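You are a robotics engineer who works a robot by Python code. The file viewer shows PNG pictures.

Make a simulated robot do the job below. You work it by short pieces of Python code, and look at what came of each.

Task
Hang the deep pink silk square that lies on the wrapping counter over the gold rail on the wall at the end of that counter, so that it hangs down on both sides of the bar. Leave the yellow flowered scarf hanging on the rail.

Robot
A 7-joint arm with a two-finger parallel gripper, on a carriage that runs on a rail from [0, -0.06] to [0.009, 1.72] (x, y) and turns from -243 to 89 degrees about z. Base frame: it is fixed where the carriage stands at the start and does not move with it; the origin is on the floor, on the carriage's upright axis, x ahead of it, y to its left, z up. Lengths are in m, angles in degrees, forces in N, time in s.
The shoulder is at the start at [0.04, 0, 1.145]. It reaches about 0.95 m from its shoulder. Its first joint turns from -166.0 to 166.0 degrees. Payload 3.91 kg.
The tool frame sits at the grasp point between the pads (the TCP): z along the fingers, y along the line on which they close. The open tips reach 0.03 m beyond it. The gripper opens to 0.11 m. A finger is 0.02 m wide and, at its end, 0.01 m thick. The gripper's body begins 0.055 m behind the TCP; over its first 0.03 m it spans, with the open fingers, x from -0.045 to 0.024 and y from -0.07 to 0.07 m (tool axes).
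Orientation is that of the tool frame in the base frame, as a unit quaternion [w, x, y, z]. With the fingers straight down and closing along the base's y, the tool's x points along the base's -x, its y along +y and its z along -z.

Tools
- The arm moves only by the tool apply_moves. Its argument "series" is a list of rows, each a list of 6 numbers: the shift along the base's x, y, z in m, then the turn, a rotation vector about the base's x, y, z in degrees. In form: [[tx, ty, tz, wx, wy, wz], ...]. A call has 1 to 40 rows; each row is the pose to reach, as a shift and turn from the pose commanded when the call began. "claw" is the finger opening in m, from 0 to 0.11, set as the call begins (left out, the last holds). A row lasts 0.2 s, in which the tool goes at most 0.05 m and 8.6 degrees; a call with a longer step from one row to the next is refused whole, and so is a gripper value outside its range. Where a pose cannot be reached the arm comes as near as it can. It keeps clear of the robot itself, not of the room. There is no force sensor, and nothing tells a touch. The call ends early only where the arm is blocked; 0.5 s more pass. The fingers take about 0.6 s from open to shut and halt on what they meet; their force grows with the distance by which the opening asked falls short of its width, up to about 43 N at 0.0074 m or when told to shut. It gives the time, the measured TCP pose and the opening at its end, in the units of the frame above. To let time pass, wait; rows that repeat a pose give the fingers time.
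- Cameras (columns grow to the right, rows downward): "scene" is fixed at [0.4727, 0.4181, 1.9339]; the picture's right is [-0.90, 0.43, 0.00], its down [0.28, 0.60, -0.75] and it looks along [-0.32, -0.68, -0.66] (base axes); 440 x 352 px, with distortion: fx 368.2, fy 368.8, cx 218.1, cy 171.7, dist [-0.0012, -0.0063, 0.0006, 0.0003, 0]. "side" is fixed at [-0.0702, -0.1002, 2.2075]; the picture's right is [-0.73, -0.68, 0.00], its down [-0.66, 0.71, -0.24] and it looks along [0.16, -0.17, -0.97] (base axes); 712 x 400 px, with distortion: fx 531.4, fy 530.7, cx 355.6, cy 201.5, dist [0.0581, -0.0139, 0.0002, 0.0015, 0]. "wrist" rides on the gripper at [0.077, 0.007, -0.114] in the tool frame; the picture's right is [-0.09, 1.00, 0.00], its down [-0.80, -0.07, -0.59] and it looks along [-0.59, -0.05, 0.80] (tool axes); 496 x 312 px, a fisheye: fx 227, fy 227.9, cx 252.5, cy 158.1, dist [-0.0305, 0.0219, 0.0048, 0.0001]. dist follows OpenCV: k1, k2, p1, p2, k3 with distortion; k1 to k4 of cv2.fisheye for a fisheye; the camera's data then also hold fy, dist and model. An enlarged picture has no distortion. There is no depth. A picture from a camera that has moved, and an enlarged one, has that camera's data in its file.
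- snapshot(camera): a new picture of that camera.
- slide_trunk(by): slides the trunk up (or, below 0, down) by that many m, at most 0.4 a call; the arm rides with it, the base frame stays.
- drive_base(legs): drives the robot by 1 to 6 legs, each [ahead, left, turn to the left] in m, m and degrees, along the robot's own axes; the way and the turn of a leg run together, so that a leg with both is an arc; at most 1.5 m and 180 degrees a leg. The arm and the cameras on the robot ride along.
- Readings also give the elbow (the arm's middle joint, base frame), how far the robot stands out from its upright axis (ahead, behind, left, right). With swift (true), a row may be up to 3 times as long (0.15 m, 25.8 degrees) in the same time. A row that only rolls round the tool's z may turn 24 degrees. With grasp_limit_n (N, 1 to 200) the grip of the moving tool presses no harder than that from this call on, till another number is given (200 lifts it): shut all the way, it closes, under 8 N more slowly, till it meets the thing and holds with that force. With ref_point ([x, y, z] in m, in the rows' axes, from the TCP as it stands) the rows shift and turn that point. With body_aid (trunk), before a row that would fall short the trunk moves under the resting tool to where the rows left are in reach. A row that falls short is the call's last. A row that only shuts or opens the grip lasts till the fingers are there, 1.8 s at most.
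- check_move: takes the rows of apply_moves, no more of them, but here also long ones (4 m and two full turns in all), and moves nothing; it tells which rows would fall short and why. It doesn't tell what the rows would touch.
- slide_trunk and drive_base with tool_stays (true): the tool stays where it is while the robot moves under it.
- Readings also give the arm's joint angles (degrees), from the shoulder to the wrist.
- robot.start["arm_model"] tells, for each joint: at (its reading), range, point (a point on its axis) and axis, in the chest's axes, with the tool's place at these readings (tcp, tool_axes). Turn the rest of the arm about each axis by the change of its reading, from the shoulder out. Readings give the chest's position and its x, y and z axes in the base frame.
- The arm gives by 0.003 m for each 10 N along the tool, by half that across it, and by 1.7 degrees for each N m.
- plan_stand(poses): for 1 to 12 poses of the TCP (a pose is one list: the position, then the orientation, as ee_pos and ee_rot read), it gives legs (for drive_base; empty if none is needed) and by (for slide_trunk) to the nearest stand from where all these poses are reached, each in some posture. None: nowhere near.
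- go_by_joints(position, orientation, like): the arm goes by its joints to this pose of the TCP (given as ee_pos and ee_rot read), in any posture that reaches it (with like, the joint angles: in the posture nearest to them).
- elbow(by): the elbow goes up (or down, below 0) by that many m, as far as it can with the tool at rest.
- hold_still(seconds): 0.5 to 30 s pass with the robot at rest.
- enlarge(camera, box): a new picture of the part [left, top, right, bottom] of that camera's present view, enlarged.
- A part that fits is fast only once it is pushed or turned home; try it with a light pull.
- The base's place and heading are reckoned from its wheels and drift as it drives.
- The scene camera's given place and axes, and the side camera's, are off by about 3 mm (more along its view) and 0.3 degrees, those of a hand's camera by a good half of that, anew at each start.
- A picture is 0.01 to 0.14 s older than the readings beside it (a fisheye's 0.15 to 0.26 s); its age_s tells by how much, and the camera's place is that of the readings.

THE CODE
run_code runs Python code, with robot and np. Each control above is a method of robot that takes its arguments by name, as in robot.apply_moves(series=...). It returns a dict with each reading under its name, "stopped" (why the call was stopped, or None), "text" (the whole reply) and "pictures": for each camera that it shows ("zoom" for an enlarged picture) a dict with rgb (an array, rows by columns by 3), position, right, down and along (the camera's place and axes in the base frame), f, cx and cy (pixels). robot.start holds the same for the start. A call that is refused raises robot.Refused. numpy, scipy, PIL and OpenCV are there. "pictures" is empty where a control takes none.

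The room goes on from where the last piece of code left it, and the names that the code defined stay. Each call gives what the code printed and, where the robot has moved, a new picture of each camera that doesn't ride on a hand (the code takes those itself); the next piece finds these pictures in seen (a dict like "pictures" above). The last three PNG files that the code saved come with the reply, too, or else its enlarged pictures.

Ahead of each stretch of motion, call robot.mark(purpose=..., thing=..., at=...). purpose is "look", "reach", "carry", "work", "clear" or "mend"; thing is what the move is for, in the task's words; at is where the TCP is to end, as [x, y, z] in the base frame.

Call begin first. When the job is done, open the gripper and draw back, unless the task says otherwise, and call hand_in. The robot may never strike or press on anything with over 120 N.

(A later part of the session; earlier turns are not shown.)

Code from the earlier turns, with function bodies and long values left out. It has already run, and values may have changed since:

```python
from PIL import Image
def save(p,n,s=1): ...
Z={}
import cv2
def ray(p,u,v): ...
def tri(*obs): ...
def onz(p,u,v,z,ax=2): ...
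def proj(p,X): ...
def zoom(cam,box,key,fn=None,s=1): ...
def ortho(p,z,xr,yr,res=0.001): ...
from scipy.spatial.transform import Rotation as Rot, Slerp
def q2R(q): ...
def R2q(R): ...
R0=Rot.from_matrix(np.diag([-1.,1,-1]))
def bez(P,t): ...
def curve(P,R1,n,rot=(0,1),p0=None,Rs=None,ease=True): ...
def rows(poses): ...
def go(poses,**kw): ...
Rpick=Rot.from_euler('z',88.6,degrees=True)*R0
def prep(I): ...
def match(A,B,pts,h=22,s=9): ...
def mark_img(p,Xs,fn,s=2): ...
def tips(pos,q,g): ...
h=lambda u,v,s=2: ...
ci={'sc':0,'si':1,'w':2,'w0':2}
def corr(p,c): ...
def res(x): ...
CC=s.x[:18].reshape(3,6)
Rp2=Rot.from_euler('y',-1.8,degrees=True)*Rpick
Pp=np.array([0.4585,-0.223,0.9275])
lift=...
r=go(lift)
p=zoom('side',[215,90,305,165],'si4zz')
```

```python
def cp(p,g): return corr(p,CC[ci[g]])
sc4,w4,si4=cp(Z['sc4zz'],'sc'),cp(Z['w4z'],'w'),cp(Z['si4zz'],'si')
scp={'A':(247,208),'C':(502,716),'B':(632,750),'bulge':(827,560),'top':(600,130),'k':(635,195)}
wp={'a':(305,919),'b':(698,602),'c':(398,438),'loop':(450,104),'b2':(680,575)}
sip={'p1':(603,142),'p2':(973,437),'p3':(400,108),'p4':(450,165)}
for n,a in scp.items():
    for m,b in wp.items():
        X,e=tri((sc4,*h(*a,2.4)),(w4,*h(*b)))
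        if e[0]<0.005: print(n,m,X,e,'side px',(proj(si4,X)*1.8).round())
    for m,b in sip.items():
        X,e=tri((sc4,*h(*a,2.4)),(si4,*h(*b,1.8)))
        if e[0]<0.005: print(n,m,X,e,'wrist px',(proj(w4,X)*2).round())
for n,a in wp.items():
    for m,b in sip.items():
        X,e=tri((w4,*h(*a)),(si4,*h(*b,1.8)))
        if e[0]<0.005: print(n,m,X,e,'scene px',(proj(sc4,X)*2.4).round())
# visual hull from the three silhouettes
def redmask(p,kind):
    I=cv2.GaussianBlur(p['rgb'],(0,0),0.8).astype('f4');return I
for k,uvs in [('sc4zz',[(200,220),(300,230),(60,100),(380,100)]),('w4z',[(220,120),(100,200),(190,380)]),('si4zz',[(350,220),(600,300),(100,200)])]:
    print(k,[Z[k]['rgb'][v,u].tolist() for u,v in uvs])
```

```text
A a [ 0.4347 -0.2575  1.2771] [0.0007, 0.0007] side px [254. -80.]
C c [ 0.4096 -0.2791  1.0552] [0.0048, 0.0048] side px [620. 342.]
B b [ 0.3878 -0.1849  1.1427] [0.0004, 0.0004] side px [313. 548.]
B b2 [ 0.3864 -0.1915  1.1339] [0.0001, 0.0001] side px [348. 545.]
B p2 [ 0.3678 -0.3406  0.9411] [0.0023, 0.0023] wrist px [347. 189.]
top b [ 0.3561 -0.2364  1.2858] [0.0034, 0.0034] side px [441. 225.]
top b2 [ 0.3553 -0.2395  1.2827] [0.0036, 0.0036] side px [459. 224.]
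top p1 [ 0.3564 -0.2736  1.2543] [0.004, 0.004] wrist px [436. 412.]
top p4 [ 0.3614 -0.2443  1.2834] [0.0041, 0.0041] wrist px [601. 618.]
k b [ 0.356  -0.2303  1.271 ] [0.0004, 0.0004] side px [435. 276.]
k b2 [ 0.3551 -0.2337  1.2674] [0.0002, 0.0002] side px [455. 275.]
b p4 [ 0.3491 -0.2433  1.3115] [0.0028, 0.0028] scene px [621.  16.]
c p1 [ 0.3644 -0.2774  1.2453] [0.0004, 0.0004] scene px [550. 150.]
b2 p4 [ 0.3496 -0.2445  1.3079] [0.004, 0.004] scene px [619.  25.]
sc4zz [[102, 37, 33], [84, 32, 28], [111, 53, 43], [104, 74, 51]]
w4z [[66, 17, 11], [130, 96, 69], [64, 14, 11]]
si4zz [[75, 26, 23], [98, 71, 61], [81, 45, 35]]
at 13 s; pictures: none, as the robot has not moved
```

```python
def poly(p,pts,s):
    m=np.zeros((int(p['rgb'].shape[0]*s),int(p['rgb'].shape[1]*s)),'u1');cv2.fillPoly(m,[np.array(pts,'i4')],1);return cv2.dilate(m,np.ones((9,9),'u1')),s
Ms=poly(sc4,[(247,208),(350,205),(400,200),(560,130),(600,128),(630,160),(720,340),(827,550),(820,590),(750,665),(632,750),(622,692),(502,716),(400,610),(310,460),(285,380)],2.4)
Mw=poly(w4,[(698,602),(690,430),(640,270),(600,185),(520,118),(450,104),(385,118),(320,175),(287,250),(295,310),(340,385),(398,438),(462,485),(440,560),(380,660),(320,790),(305,919),(410,860),(400,992),(680,992),(600,640),(680,590)],2)
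Mi=poly(si4,[(0,0),(380,0),(400,108),(450,150),(510,165),(603,142),(660,180),(800,215),(900,280),(973,437),(920,530),(830,585),(730,602),(550,600),(408,567),(438,716),(0,716)],1.8)
def hull(views,c,ext=(.16,.16,.36),st=0.004):
    G=np.stack(np.meshgrid(np.arange(c[0]-ext[0],c[0]+ext[0],st),np.arange(c[1]-ext[1],c[1]+ext[1],st),np.arange(c[2]-ext[2],c[2]+.03,st),indexing='ij'),-1).reshape(-1,3)
    ok=np.ones(len(G),bool)
    for p,(m,s) in views:
        P=G-p['position'];zz=P@p['along'];u=((p['cx']+p['f']*(P@p['right'])/zz)*s).round().astype(int);v=((p['cy']+p['f']*(P@p['down'])/zz)*s).round().astype(int)
        ins=(u>=0)&(v>=0)&(u<m.shape[1])&(v<m.shape[0]);k=np.zeros(len(G),bool);k[ins]=m[v[ins],u[ins]]>0;ok&=k
    return G[ok]
H=hull([(sc4,Ms),(w4,Mw),(si4,Mi)],r['ee_pos'])
Rm=q2R(r['ee_rot']);Ht=Rm.inv().apply(H-np.array(r['ee_pos']))
for z in np.arange(0,0.36,0.03):
    k=(Ht[:,2]>=z)&(Ht[:,2]<z+.03)
    if k.any():print('depth %.2f tool x %.3f..%.3f  tool y %.3f..%.3f'%(z,Ht[k,0].min(),Ht[k,0].max(),Ht[k,1].min(),Ht[k,1].max()))
im=np.full((800,1200,3),255,'u1')
for j,(a,b) in enumerate([(0,2),(1,2),(0,1)]):
    for P in Ht[np.argsort(-Ht[:,2])]:
        c=cv2.applyColorMap(np.array([[int(np.clip(P[2]/.34,0,1)*255)]],'u1'),cv2.COLORMAP_JET)[0,0].tolist()
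        cv2.circle(im,(int(200+400*j+P[a]*1500),int((100 if b==2 else 400)+P[b]*1500)),2,c,-1)
Image.fromarray(im).save('a.png')
for uv in [(827,550),(820,585),(790,620),(750,665),(720,340),(780,450)]: print(uv,tri((sc4,*h(*uv,2.4)),(si4,*h(973,437,1.8))))
```

```text
depth 0.00 tool x -0.066..0.051  tool y -0.039..0.025
depth 0.03 tool x -0.068..0.068  tool y -0.048..0.030
depth 0.06 tool x -0.058..0.084  tool y -0.048..0.035
depth 0.09 tool x -0.051..0.087  tool y -0.046..0.040
depth 0.12 tool x -0.040..0.091  tool y -0.058..0.043
depth 0.15 tool x -0.026..0.094  tool y -0.067..0.041
depth 0.18 tool x -0.009..0.095  tool y -0.073..0.029
depth 0.21 tool x 0.005..0.096  tool y -0.081..0.014
depth 0.24 tool x 0.019..0.096  tool y -0.089..-0.003
depth 0.27 tool x 0.036..0.091  tool y -0.096..-0.023
depth 0.30 tool x 0.053..0.085  tool y -0.100..-0.045
depth 0.33 tool x 0.077..0.079  tool y -0.071..-0.068
(827, 550) (array([ 0.3198, -0.3113,  1.0481]), [0.0153, 0.0153])
(820, 585) (array([ 0.3237, -0.3132,  1.0339]), [0.0165, 0.0165])
(790, 620) (array([ 0.3312, -0.3177,  1.0162]), [0.0148, 0.0148])
(750, 665) (array([ 0.3413, -0.3238,  0.9928]), [0.0125, 0.0125])
(720, 340) (array([ 0.3177, -0.3149,  1.1141]), [0.0093, 0.0093])
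(780, 450) (array([ 0.3183, -0.3132,  1.0797]), [0.0038, 0.0038])
at 13 s; pictures: a.png
```

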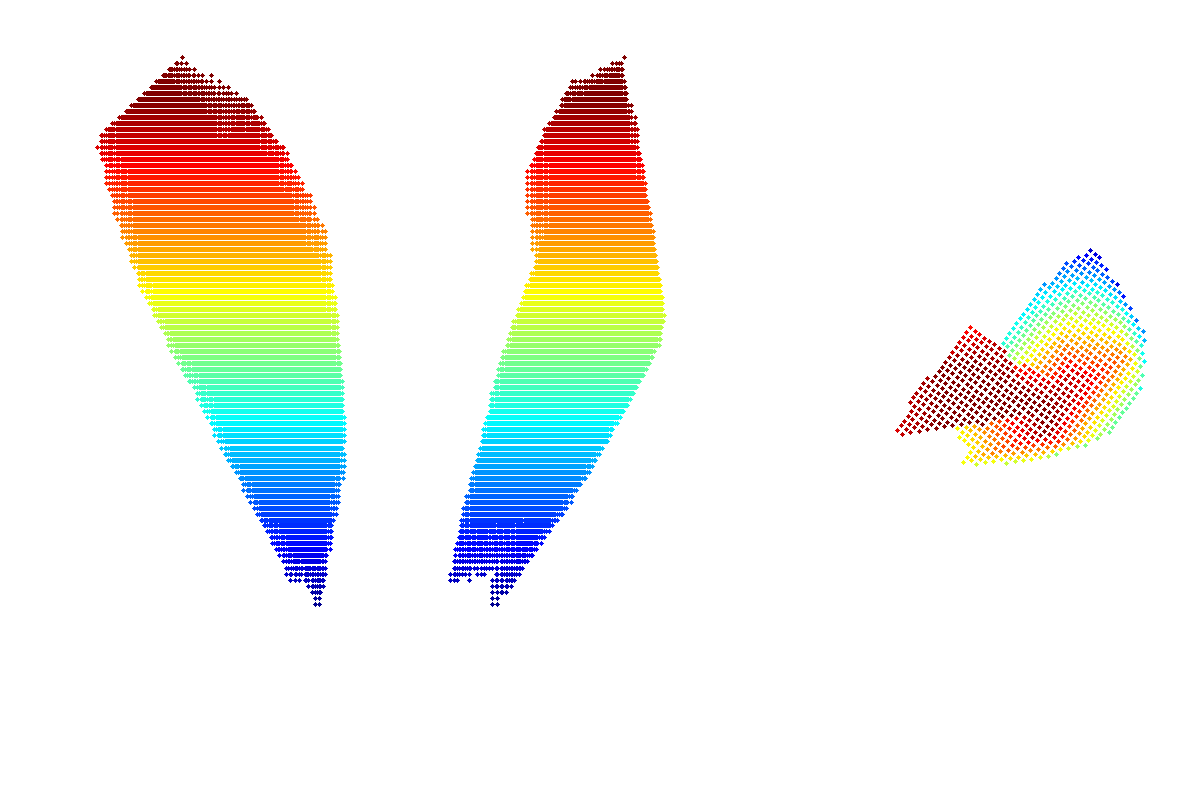

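```python
def dens(pts,n=8):
    pts=np.array(pts,float);return np.vstack([np.linspace(a,b,n,endpoint=False) for a,b in zip(pts[:-1],pts[1:])]+[pts[-1:]])
cs=dens([(632,750),(750,665),(820,590),(827,550),(780,450),(720,340),(635,195)],30)
cw=dens([(698,602),(690,430),(640,270),(600,185),(520,118),(450,104),(385,118),(320,175),(287,250),(295,310),(340,385),(398,438),(462,485)],20)
cside=[(408,567),(480,588),(550,600),(640,601),(730,602),(830,585),(920,530),(973,437),(940,350),(900,280),(800,215),(660,180),(603,142)]
def dist_curve(p,X,c,s):
    uv=(proj(p,X)+.5)*s-.5;d=np.linalg.norm(c-uv,axis=1);return d.min(),uv
TP=np.array(r['ee_pos'])
for uv in cside:
    out=[];zs=np.arange(0.93,1.28,0.002)
    D=[]
    for z in zs:
        X=onz(si4,*h(*uv,1.8),z);D.append((dist_curve(sc4,X,cs,2.4)[0],dist_curve(w4,X,cw,2)[0]))
    D=np.array(D)
    mins=lambda d:[round(float(zs[i]),3) for i in range(1,len(zs)-1) if d[i]<d[i-1] and d[i]<=d[i+1] and d[i]<14]
    i=np.argmin(D[:,0]+D[:,1]);X=onz(si4,*h(*uv,1.8),zs[i])
    print(uv,'scene z',mins(D[:,0]),'wrist z',mins(D[:,1]),'best',X,D[i].round(),'tool',Rm.inv().apply(X-TP).round(3))
for z in np.arange(1.02,1.14,0.02):
    X=onz(sc4,*h(502,716,2.4),z);print('C',X,np.linalg.norm(X-[0.4347,-0.2575,1.2771]).round(3),(proj(w4,X)*2).round(),(proj(si4,X)*1.8).round(),Rm.inv().apply(X-TP).round(3))
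for X in [(0.4347,-0.2575,1.2771),(0.3878,-0.1849,1.1427),(0.356,-0.2303,1.271),(0.3644,-0.2774,1.2453)]:print(Rm.inv().apply(X-TP).round(3))
```

```text
(408, 567) scene z [1.132, 1.214] wrist z [1.136] best [ 0.3721 -0.1969  1.136 ] [6. 1.] tool [-0.006  0.041  0.145]
(480, 588) scene z [1.128, 1.19] wrist z [1.128] best [ 0.3601 -0.2052  1.128 ] [2. 0.] tool [0.008 0.042 0.153]
(550, 600) scene z [1.12, 1.168] wrist z [1.12] best [ 0.3497 -0.2149  1.12  ] [1. 2.] tool [0.023 0.04  0.161]
(640, 601) scene z [1.108, 1.142] wrist z [1.112] best [ 0.3384 -0.2298  1.11  ] [3. 3.] tool [0.04  0.034 0.171]
(730, 602) scene z [1.094, 1.11] wrist z [1.1] best [ 0.3276 -0.2452  1.098 ] [3. 4.] tool [0.058 0.027 0.183]
(830, 585) scene z [1.064, 1.088] wrist z [1.086] best [ 0.3179 -0.2657  1.086 ] [2. 1.] tool [0.078 0.016 0.195]
(920, 530) scene z [1.002, 1.078] wrist z [1.066] best [ 0.3155 -0.2913  1.076 ] [ 2. 14.] tool [ 0.094 -0.003  0.205]
(973, 437) scene z [1.09] wrist z [1.032, 1.036] best [ 0.3688 -0.3415  0.944 ] [16. 27.] tool [ 0.08  -0.075  0.337]
(940, 350) scene z [1.126] wrist z [0.934, 0.942, 0.948, 0.956, 0.962, 0.968, 0.974, 0.98, 0.986, 0.992, 0.998, 1.002, 1.008, 1.014, 1.018, 1.022, 1.028, 1.04, 1.044] best [ 0.3264 -0.317   1.124 ] [ 3. 52.] tool [ 0.1   -0.031  0.157]
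(900, 280) scene z [1.154] wrist z [1.008, 1.016, 1.02, 1.026, 1.032, 1.036, 1.042, 1.046, 1.052, 1.056, 1.06, 1.07, 1.078, 1.082, 1.086, 1.096, 1.1] best [ 0.3335 -0.3167  1.154 ] [ 2. 48.] tool [ 0.094 -0.034  0.127]
(800, 215) scene z [1.196] wrist z [1.11, 1.114, 1.224] best [ 0.3427 -0.3035  1.198 ] [ 6. 22.] tool [ 0.079 -0.029  0.083]
(660, 180) scene z [] wrist z [1.178] best [ 0.3598 -0.2842  1.222 ] [60. 54.] tool [ 0.054 -0.023  0.059]
(603, 142) scene z [] wrist z [1.244] best [ 0.3647 -0.278   1.244 ] [95.  2.] tool [ 0.047 -0.021  0.037]
C [ 0.4028 -0.3042  1.02  ] 0.263 [365. 353.] [736. 343.] [ 0.03  -0.064  0.261]
C [ 0.4043 -0.2884  1.04  ] 0.241 [396. 391.] [673. 353.] [ 0.02  -0.052  0.241]
C [ 0.4057 -0.2726  1.06  ] 0.22 [428. 431.] [608. 363.] [ 0.01  -0.04   0.221]
C [ 0.4072 -0.2567  1.08  ] 0.199 [463. 474.] [540. 374.] [-0.    -0.028  0.201]
C [ 0.4087 -0.2409  1.1   ] 0.18 [500. 521.] [470. 385.] [-0.011 -0.016  0.181]
C [ 0.4102 -0.2251  1.12  ] 0.162 [540. 571.] [397. 396.] [-0.021 -0.004  0.161]
[-0.023 -0.044  0.004]
[-0.026  0.042  0.138]
[0.026 0.023 0.01 ]
[ 0.046 -0.02   0.036]
at 13 s; pictures: none, as the robot has not moved
```

```python
import time
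def enh(p,fn,s=2,lo=None,hi=None):
    I=cv2.resize(p['rgb'],None,fx=s,fy=s,interpolation=cv2.INTER_CUBIC).astype('f4')
    lo=np.percentile(I,0.5) if lo is None else lo;hi=np.percentile(I,99) if hi is None else hi
    Image.fromarray((255*np.clip((I-lo)/(hi-lo),0,1)**0.7).astype('u1')).save(fn)
p=zoom('scene',[108,188,168,236],'t1');enh(p,'a.png',2.4)
p=zoom('wrist',[215,70,305,150],'t2');enh(p,'b.png',2,0,110)
p=zoom('side',[220,95,280,145],'t3');enh(p,'c.png',1.8,0,120)
```

```text
at 13 s; pictures: a.png, b.png, c.png
```

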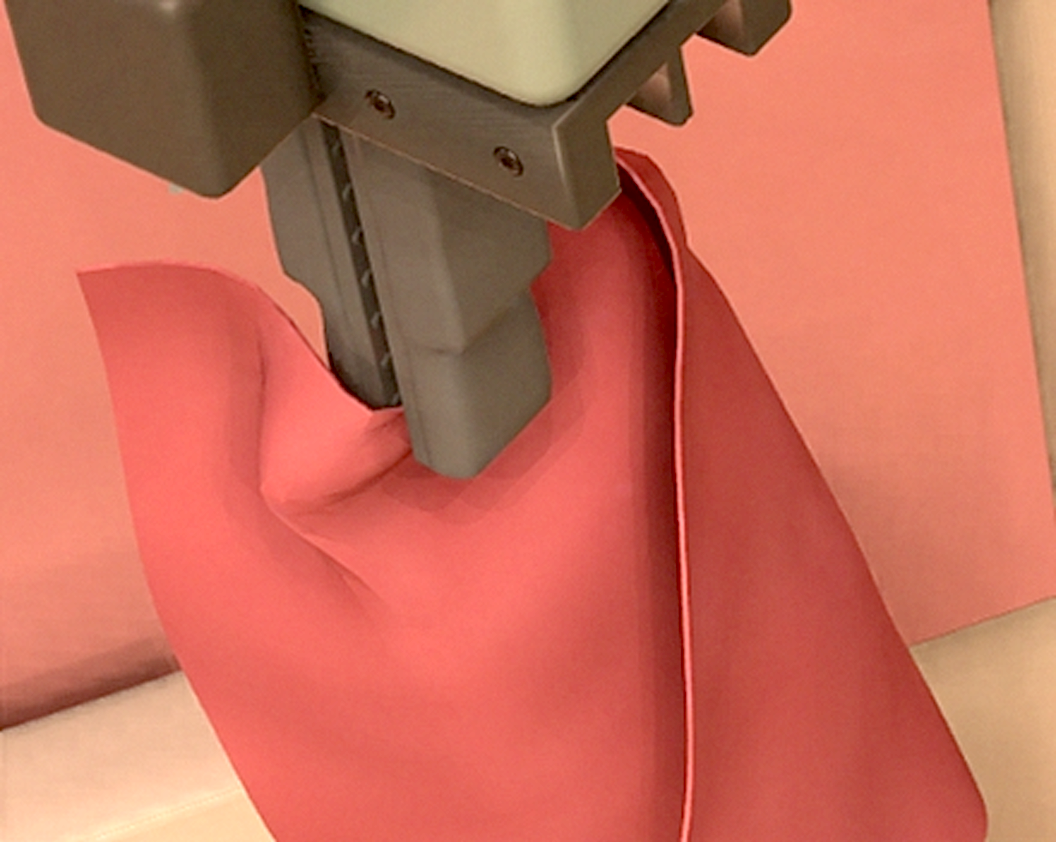

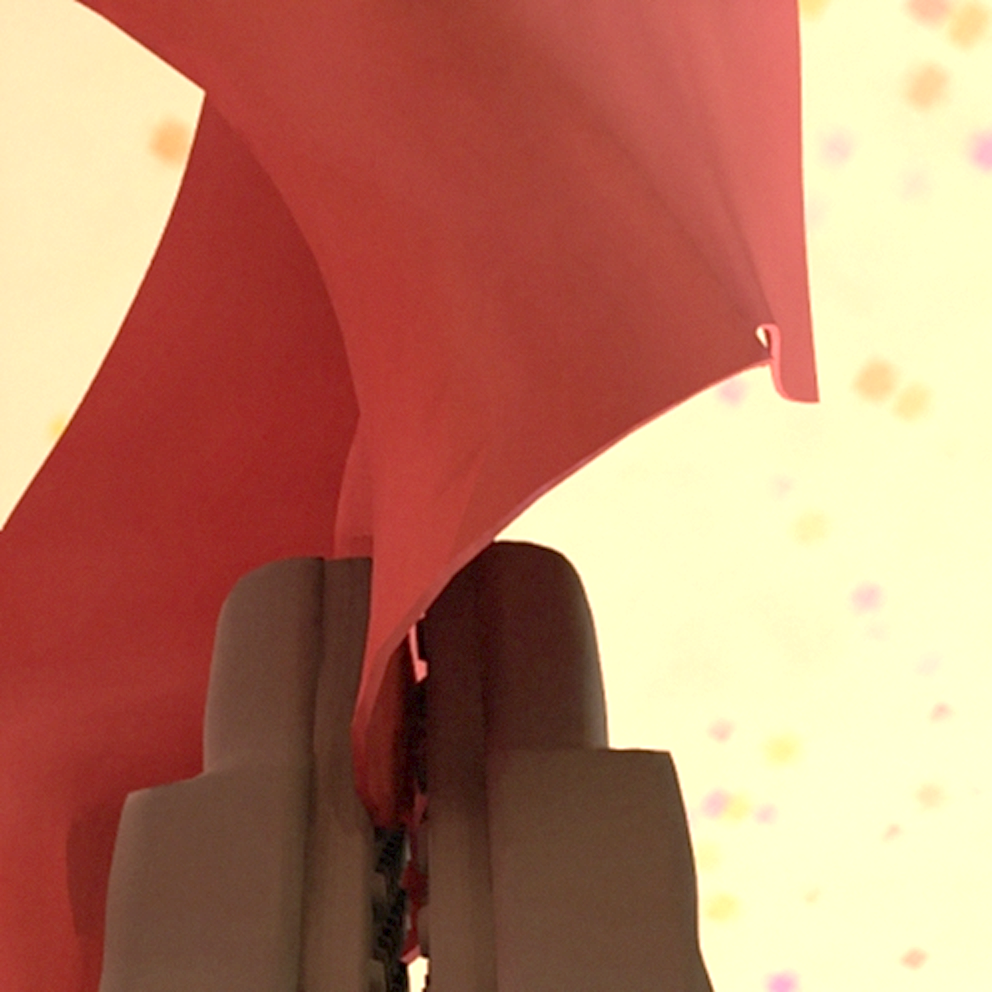

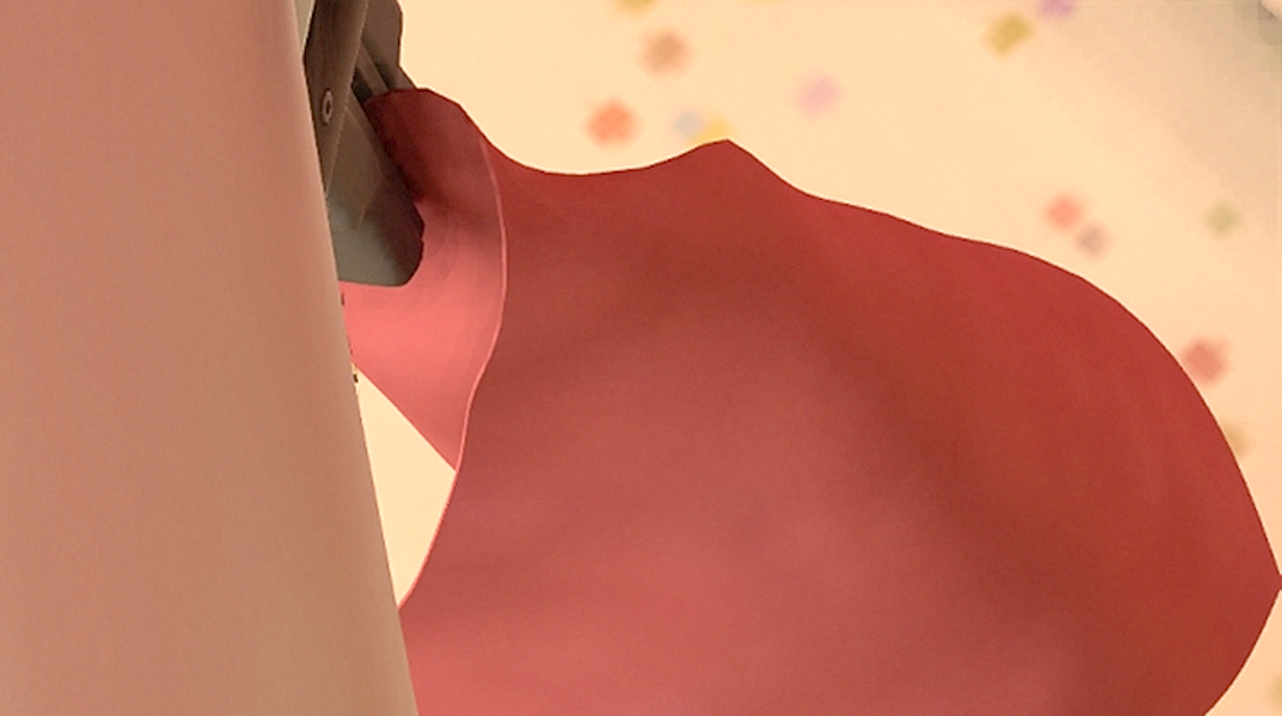

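```python
def Rr(tilt,yaw=-35): return Rot.from_euler('x',-tilt,degrees=True)*Rot.from_euler('z',yaw,degrees=True)*R0
Rrail=Rr(45)
carry=curve([(0.37,-0.225,1.50),(0.17,-0.24,1.66),(-0.035,-0.345,1.63)],Rrail,24,rot=(0.05,0.95))
for p,R in carry: print(p.round(3),R.apply([0,0,1]).round(2))
print(robot.check_move(series=rows(carry))['text'])
tip2tcp=lambda t,R: np.array(t,float)-R.apply([0,0,0.03])
later=[(tip2tcp(t,Rrail),Rrail) for t in [(-0.035,-0.42,1.56),(-0.035,-0.425,1.45),(-0.035,-0.39,1.41),(-0.035,-0.33,1.39),(-0.035,-0.30,1.34),(-0.035,-0.32,1.28),(-0.035,-0.25,1.35)]]
print(robot.check_move(series=rows(carry+later))['text'])
```

```text
[ 0.389 -0.235  1.288] [-0.  0. -1.]
[ 0.387 -0.234  1.303] [-0.  0. -1.]
[ 0.383 -0.233  1.325] [ 0.01 -0.02 -1.  ]
[ 0.376 -0.233  1.353] [ 0.03 -0.05 -1.  ]
[ 0.367 -0.232  1.381] [ 0.05 -0.09 -0.99]
[ 0.355 -0.233  1.409] [ 0.07 -0.13 -0.99]
[ 0.341 -0.233  1.436] [ 0.09 -0.17 -0.98]
[ 0.326 -0.235  1.462] [ 0.1  -0.21 -0.97]
[ 0.308 -0.237  1.486] [ 0.11 -0.26 -0.96]
[ 0.288 -0.24   1.509] [ 0.12 -0.3  -0.95]
[ 0.267 -0.243  1.531] [ 0.12 -0.34 -0.93]
[ 0.245 -0.247  1.55 ] [ 0.12 -0.38 -0.92]
[ 0.221 -0.252  1.568] [ 0.12 -0.42 -0.9 ]
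[ 0.196 -0.258  1.584] [ 0.12 -0.46 -0.88]
[ 0.17  -0.265  1.598] [ 0.11 -0.5  -0.86]
[ 0.143 -0.273  1.609] [ 0.1  -0.54 -0.84]
[ 0.116 -0.282  1.619] [ 0.09 -0.57 -0.82]
[ 0.088 -0.292  1.626] [ 0.07 -0.61 -0.79]
[ 0.06  -0.302  1.631] [ 0.05 -0.64 -0.77]
[ 0.032 -0.314  1.633] [ 0.03 -0.67 -0.74]
[ 0.005 -0.325  1.633] [ 0.01 -0.7  -0.72]
[-0.014 -0.335  1.632] [ 0.   -0.71 -0.71]
[-0.028 -0.341  1.631] [ 0.   -0.71 -0.71]
[-0.035 -0.345  1.63 ] [ 0.   -0.71 -0.71]
every row is in reach
every row is in reach
at 13 s; pictures: scene, side
```

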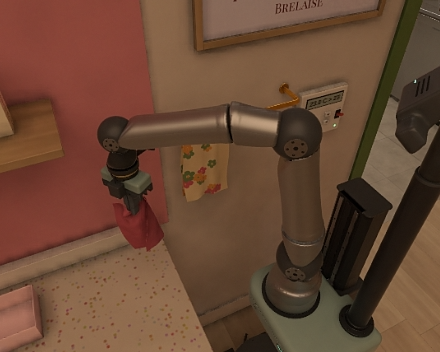

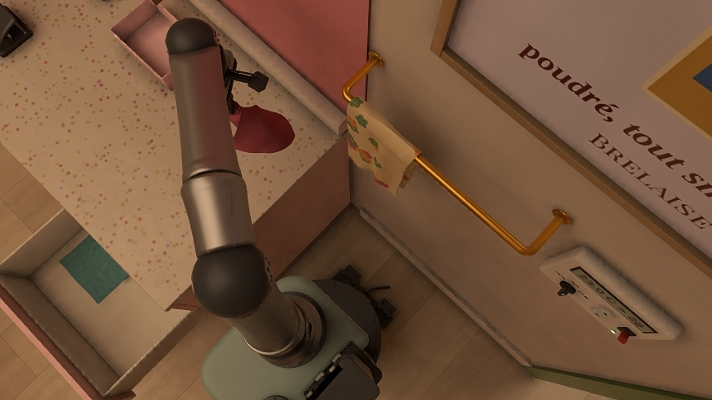

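```python
robot.mark(purpose='carry',thing='deep pink silk square',at=[-0.035,-0.345,1.63])
r=go(carry)
p=robot.snapshot(camera='wrist')['pictures']['wrist'];Z['w5']=p;mark_img(p,[],'a.png',2)
p=zoom('scene',[170,10,330,138],'sc5z');mark_img(p,[],'b.png',2.4)
p=zoom('side',[370,110,590,270],'si5z');mark_img(p,[],'c.png',1.8)
```

```text
t: 18.2
ee_pos: [-0.0352, -0.3455, 1.6308]
ee_rot: [0.114, 0.278, 0.881, -0.365]
finger_gap: 0.0018
joint angles: [62.5, -15.7, -27.2, 64.7, -5.9, 84.2, -58.6]
elbow: [-0.0087, 0.053, 1.5186]
joints allow a turn about the tool's z of: [240.0, -130.0]
trunk travel left (down, up): [-0.59, 0.0]
robot x, y, heading: [-0.0022, -0.0002, -0.1]
stands out: [0.209, 0.209, 1.931, 0.377]
chest position: [-0.0004, -0.0006, 1.1455]
chest axes: [[1.0, 0.0, 0.0], [0.0, 1.0, 0.0], [0.0, 0.0, 1.0]]
stopped None err [-0.0002 -0.0005  0.0008] [ 0.03  0.1  -0.07]
at 19 s; pictures: scene, side, a.png, b.png, c.png
```

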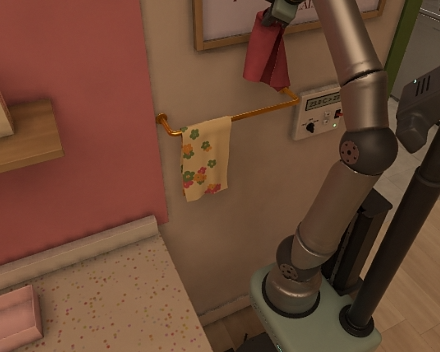

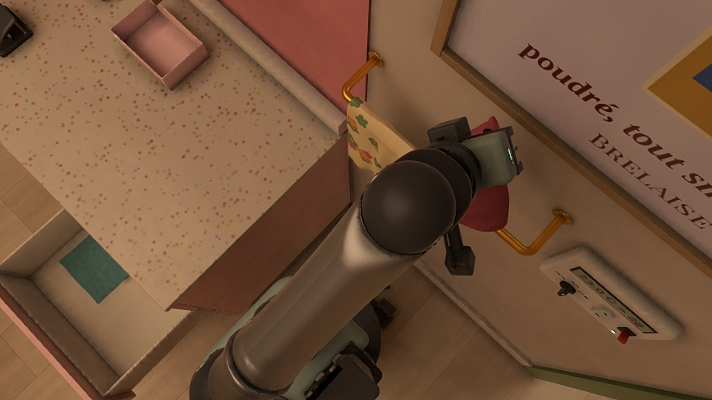

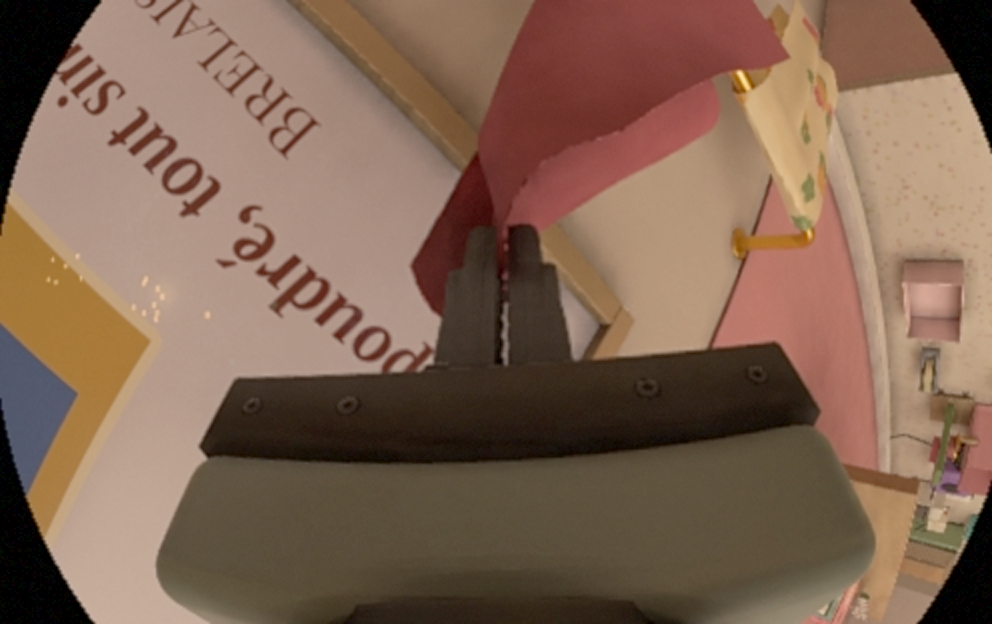

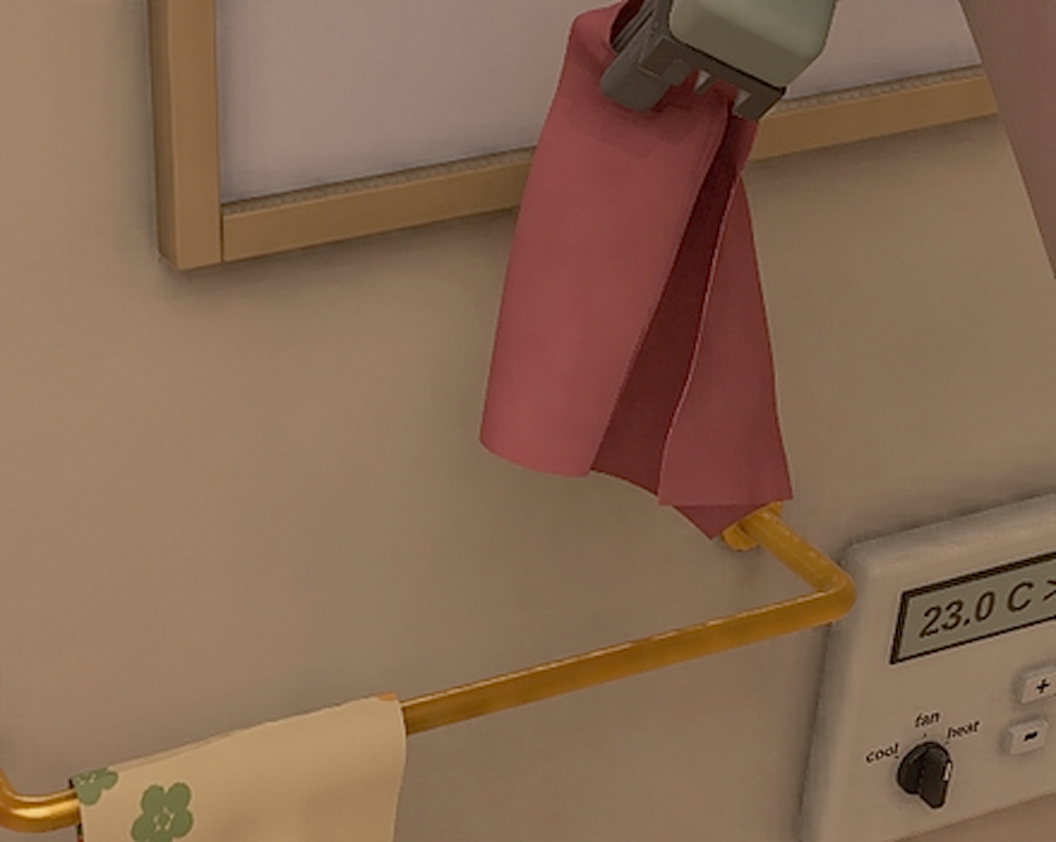

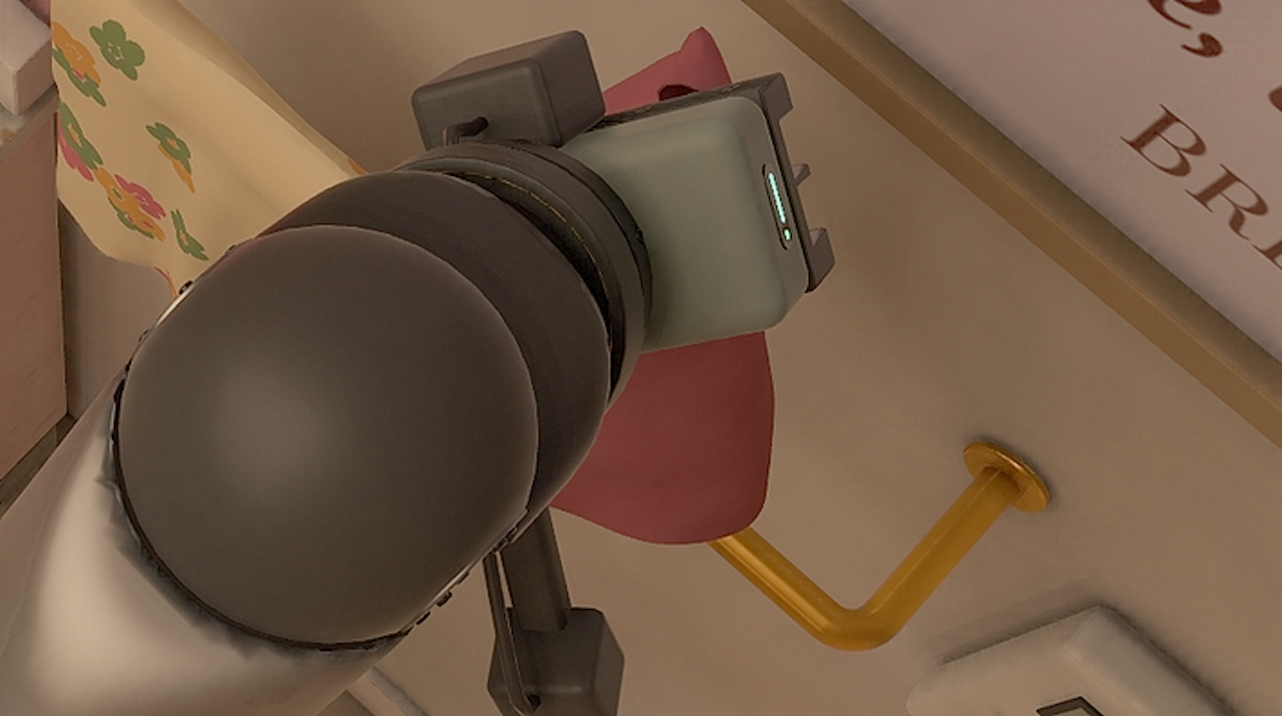

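```python
sc5,w5,si5=cp(Z['sc5z'],'sc'),cp(Z['w5'],'w'),cp(Z['si5z'],'si')
p=zoom('wrist',[230,0,420,120],'w5z');mark_img(p,[],'a.png',2);w5z=cp(p,'w')
p=zoom('scene',[225,5,315,95],'sc5zz');enh(p,'b.png',2.4)
print('B',tri((sc5,*h(660,503,2.4)),(w5,*h(788,60))))
for a in [(480,440),(510,462),(550,473),(590,475)]:
    for b in [(715,85),(719,105),(712,128)]:
        X,e=tri((sc5,*h(*a,2.4)),(w5,*h(*b)))
        if e[0]<0.006:print(a,b,X,e)
for a in [(792,497),(712,540),(780,450)]:
    for b in [(560,510),(620,535),(680,544),(735,533),(765,500),(773,420)]:
        X,e=tri((sc5,*h(*a,2.4)),(si5,*h(*b,1.8)))
        if e[0]<0.006:print(a,b,X,e)
print('top',tri((sc5,*h(575,18,2.4)),(si5,*h(700,28,1.8))),tri((w5,*h(412,268)),(si5,*h(700,28,1.8))))
for y in [-0.30,-0.33,-0.36,-0.39,-0.42]:
    X=onz(sc5,*h(712,540,2.4),y,1);print('D',X,(proj(si5,X)*1.8).round(),(proj(w5,X)*2).round())
```

```text
B (array([-0.0153, -0.2943,  1.4739]), [0.0031, 0.0031])
(510, 462) (719, 105) [ 0.0098 -0.3548  1.4624] [0.0055, 0.0055]
(510, 462) (712, 128) [ 0.0146 -0.3569  1.4678] [0.0013, 0.0013]
(550, 473) (715, 85) [-0.0034 -0.3491  1.4595] [0.0025, 0.0025]
(550, 473) (719, 105) [ 0.0026 -0.3458  1.4658] [0.0019, 0.0019]
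(590, 475) (715, 85) [-0.0107 -0.3396  1.4662] [0.0038, 0.0038]
(792, 497) (620, 535) [-0.0998 -0.3207  1.4428] [0.0021, 0.0021]
(792, 497) (680, 544) [-0.1151 -0.3371  1.4306] [0.0001, 0.0001]
(792, 497) (735, 533) [-0.1277 -0.3552  1.4192] [0.0011, 0.0011]
(712, 540) (560, 510) [-0.0743 -0.3244  1.4243] [0.0059, 0.0059]
(780, 450) (560, 510) [-0.0792 -0.3049  1.4759] [0.0013, 0.0013]
(780, 450) (620, 535) [-0.0951 -0.3182  1.4647] [0.0033, 0.0033]
(780, 450) (680, 544) [-0.1099 -0.334   1.4534] [0.0055, 0.0055]
(780, 450) (735, 533) [-0.122  -0.3516  1.4428] [0.0045, 0.0045]
(780, 450) (765, 500) [-0.1262 -0.3652  1.4371] [0.0005, 0.0005]
top (array([-0.0202, -0.3859,  1.6272]), [0.0004, 0.0004]) (array([-0.0353, -0.3893,  1.6299]), [0.0158, 0.0158])
D [-0.0495 -0.3     1.4446] [463. 482.] [754. -27.]
D [-0.0712 -0.33    1.4242] [562. 474.] [691. -50.]
D [-0.0929 -0.36    1.4038] [654. 467.] [639. -66.]
D [-0.1146 -0.39    1.3834] [743. 459.] [595. -76.]
D [-0.1363 -0.42    1.363 ] [827. 453.] [560. -83.]
at 19 s; pictures: a.png, b.png
```

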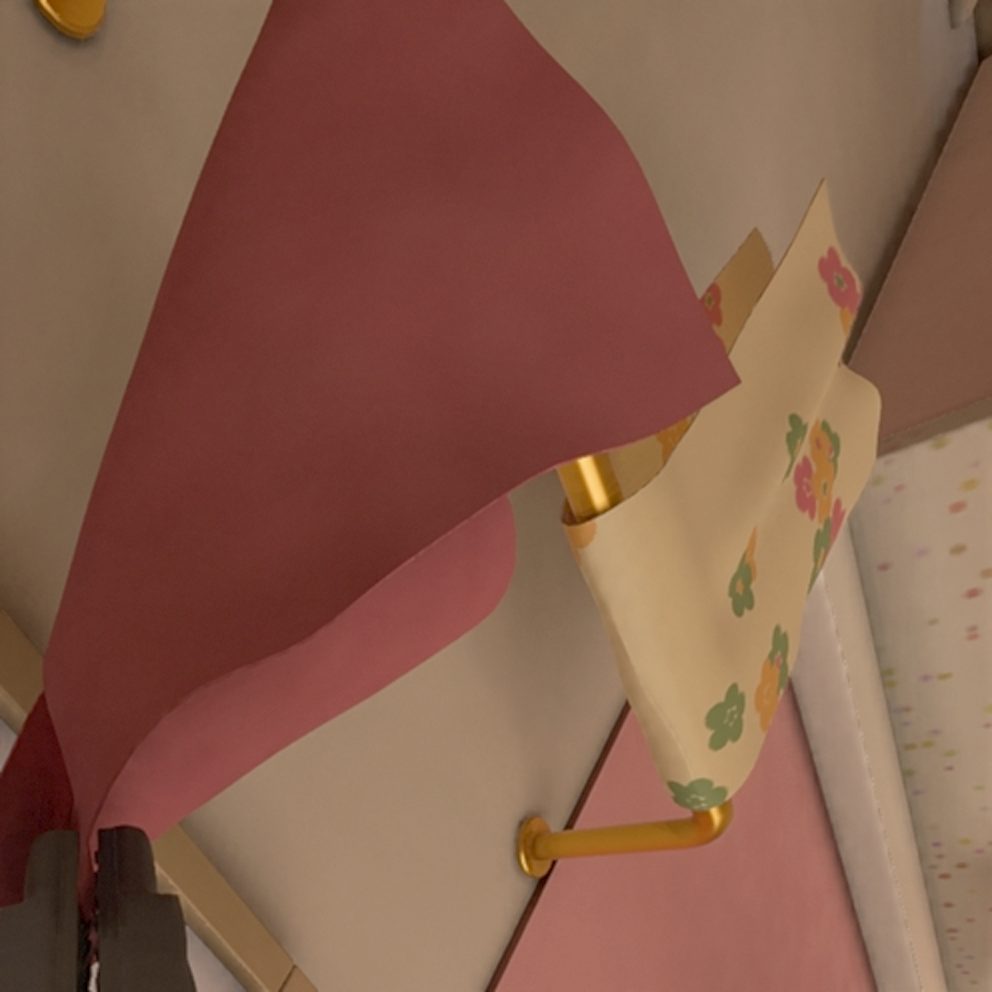

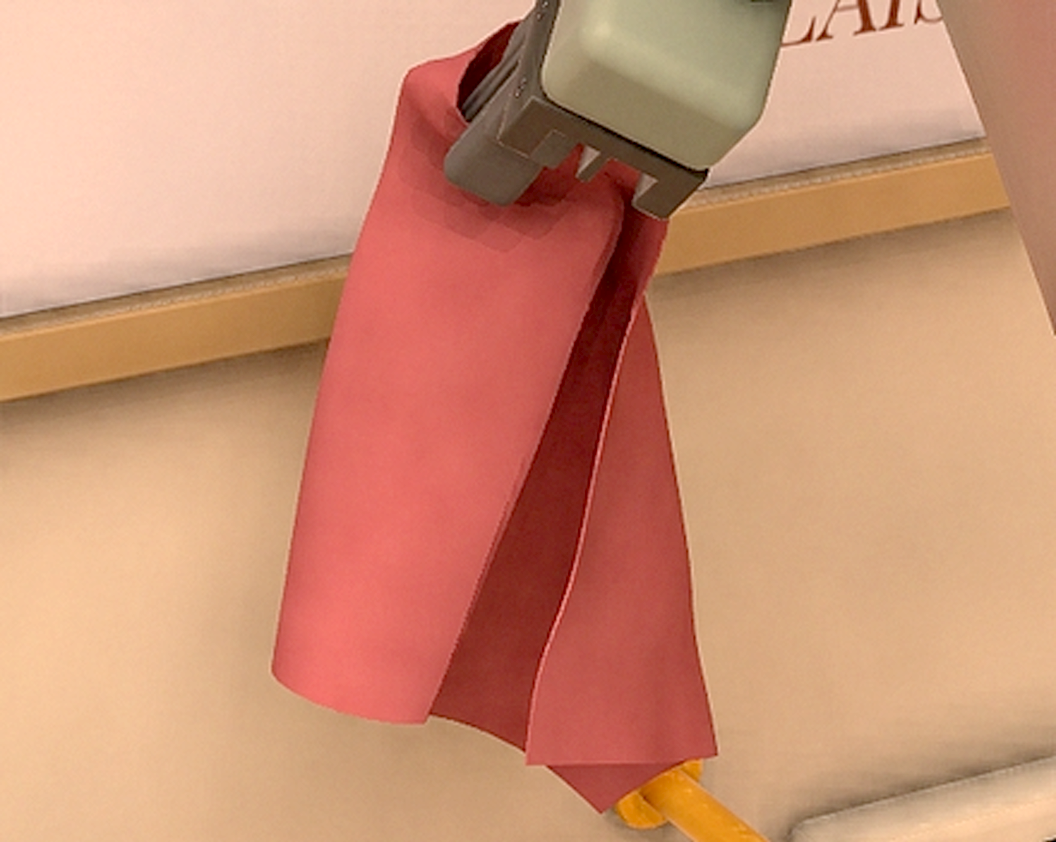

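```python
def plane(p,a,b,s):
    o,d1=ray(p,*h(*a,s));_,d2=ray(p,*h(*b,s));n=np.cross(d1,d2);return o,n/np.linalg.norm(n)
def line_at(pl1,pl2,x):
    A=np.array([pl1[1],pl2[1],[1,0,0]]);b=np.array([pl1[0]@pl1[1],pl2[0]@pl2[1],x]);return np.linalg.solve(A,b).round(4)
f1=plane(sc5,(224,261),(995,114),2.4);f2=plane(si5,(742,0),(1281,452),1.8)
print('frame low front edge',line_at(f1,f2,0.05),line_at(f1,f2,-0.05))
g1=plane(sc5,(222,214),(980,76),2.4);g2=plane(si5,(797,0),(1281,400),1.8)
print('frame top front edge',line_at(g1,g2,0.05),line_at(g1,g2,-0.05))
scr,sir=cp(Z['sc_rail2'],'sc'),cp(Z['si_rail2'],'si')
b1=plane(scr,(450,268),(780,183),2);b2=plane(sir,(254,101),(830,612),2)
print('bar',line_at(b1,b2,0.04),line_at(b1,b2,-0.05),line_at(b1,b2,-0.16))
for uv in [(160,255),(160,200)]: print('wall by frame side',onz(sc5,*h(*uv,2.4),0.117,0))
# hand model (tool axes)
def box(x,y,z,n=9): return np.stack(np.meshgrid(np.linspace(*x,n),np.linspace(*y,n),np.linspace(*z,2*n)),-1).reshape(-1,3)
def hand(g=0.002):
    o=[box((-.024,.024),(-.07,.07),(-.115,-.055)),box((-.047,-.024),(-.02,.02),(-.11,-.06)),box((.03,.10),(-.015,.03),(-.15,-.10))]
    for s in(1,-1):o+=[box((-.01,.01),(s*g/2,s*(g/2+.011)),(.005,.031)),box((-.011,.011),(s*g/2,s*(g/2+.018)),(-.055,.005))]
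    return np.vstack(o)
def clear(p,R,g=0.002):
    P=R.apply(hand(g))+p
    dy=np.maximum(P[:,1]+0.451,0);dz=np.maximum(np.maximum(1.528-P[:,2],P[:,2]-1.558),0)
    return dict(wall=round(P[:,1].min()+.472,3),poster=round(P[P[:,2]>1.53,1].min()+.462,3) if (P[:,2]>1.53).any() else None,frame=round(np.hypot(dy,dz).min(),3),bar=round(np.hypot(P[:,1]+.383,P[:,2]-1.339).min()-.007,3))
for t in [(-.02,-.42,1.56),(-.02,-.425,1.535),(-.03,-.43,1.515),(-.035,-.44,1.50),(-.04,-.45,1.485),(-.045,-.45,1.46),(-.05,-.445,1.42)]:
    print(t,clear(tip2tcp(t,Rrail),Rrail))
```

```text
frame low front edge [ 0.05   -0.4507  1.5296] [-0.05   -0.4496  1.5297]
frame top front edge [ 0.05   -0.452   1.5483] [-0.05   -0.4517  1.5479]
bar [ 0.04   -0.3826  1.3373] [-0.05   -0.3819  1.3368] [-0.16   -0.3811  1.3362]
wall by frame side [ 0.117  -0.4698  1.5286]
wall by frame side [ 0.117  -0.4671  1.5522]
(-0.02, -0.42, 1.56) {'wall': np.float64(0.04), 'poster': np.float64(0.03), 'frame': np.float64(0.023), 'bar': np.float64(0.204)}
(-0.02, -0.425, 1.535) {'wall': np.float64(0.035), 'poster': np.float64(0.025), 'frame': np.float64(0.014), 'bar': np.float64(0.18)}
(-0.03, -0.43, 1.515) {'wall': np.float64(0.03), 'poster': np.float64(0.026), 'frame': np.float64(0.01), 'bar': np.float64(0.161)}
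(-0.035, -0.44, 1.5) {'wall': np.float64(0.02), 'poster': np.float64(0.024), 'frame': np.float64(0.012), 'bar': np.float64(0.149)}
(-0.04, -0.45, 1.485) {'wall': np.float64(0.01), 'poster': np.float64(0.022), 'frame': np.float64(0.009), 'bar': np.float64(0.139)}
(-0.045, -0.45, 1.46) {'wall': np.float64(0.01), 'poster': np.float64(0.022), 'frame': np.float64(0.016), 'bar': np.float64(0.116)}
(-0.05, -0.445, 1.42) {'wall': np.float64(0.015), 'poster': np.float64(0.027), 'frame': np.float64(0.016), 'bar': np.float64(0.079)}
at 19 s; pictures: none, as the robot has not moved
```

```python
T=lambda *t,R=None: tip2tcp(t,Rrail if R is None else R)
robot.mark(purpose='carry',thing='deep pink silk square',at=list(map(float,T(-0.028,-0.424,1.538))))
s1=curve([T(-0.03,-0.42,1.605),T(-0.028,-0.424,1.538)],Rrail,7)
print(min(clear(p,R)['frame'] for p,R in s1))
r=go(s1)
p=robot.snapshot(camera='wrist')['pictures']['wrist'];Z['w6']=p;mark_img(p,[],'a.png',2)
p=zoom('scene',[195,20,325,124],'sc6z');mark_img(p,[],'b.png',2.4)
p=zoom('side',[400,110,590,270],'si6z');mark_img(p,[],'c.png',1.8)
```

```text
0.015
t: 20.7
ee_pos: [-0.0284, -0.4022, 1.5595]
ee_rot: [0.115, 0.28, 0.881, -0.365]
finger_gap: 0.0018
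joint angles: [61.6, -15.6, -28.3, 78.9, -6.3, 69.8, -57.2]
elbow: [-0.0083, 0.0519, 1.5207]
joints allow a turn about the tool's z of: [240.0, -130.0]
trunk travel left (down, up): [-0.59, 0.0]
robot x, y, heading: [-0.0022, -0.0002, -0.1]
stands out: [0.209, 0.209, 1.931, 0.434]
chest position: [-0.0004, -0.0007, 1.1455]
chest axes: [[1.0, 0.0, 0.0], [0.0, 1.0, 0.0001], [0.0, -0.0001, 1.0]]
stopped None err [-0.0004  0.0006  0.0003] [ 0.02 -0.08 -0.23]
at 22 s; pictures: scene, side, a.png, b.png, c.png
```

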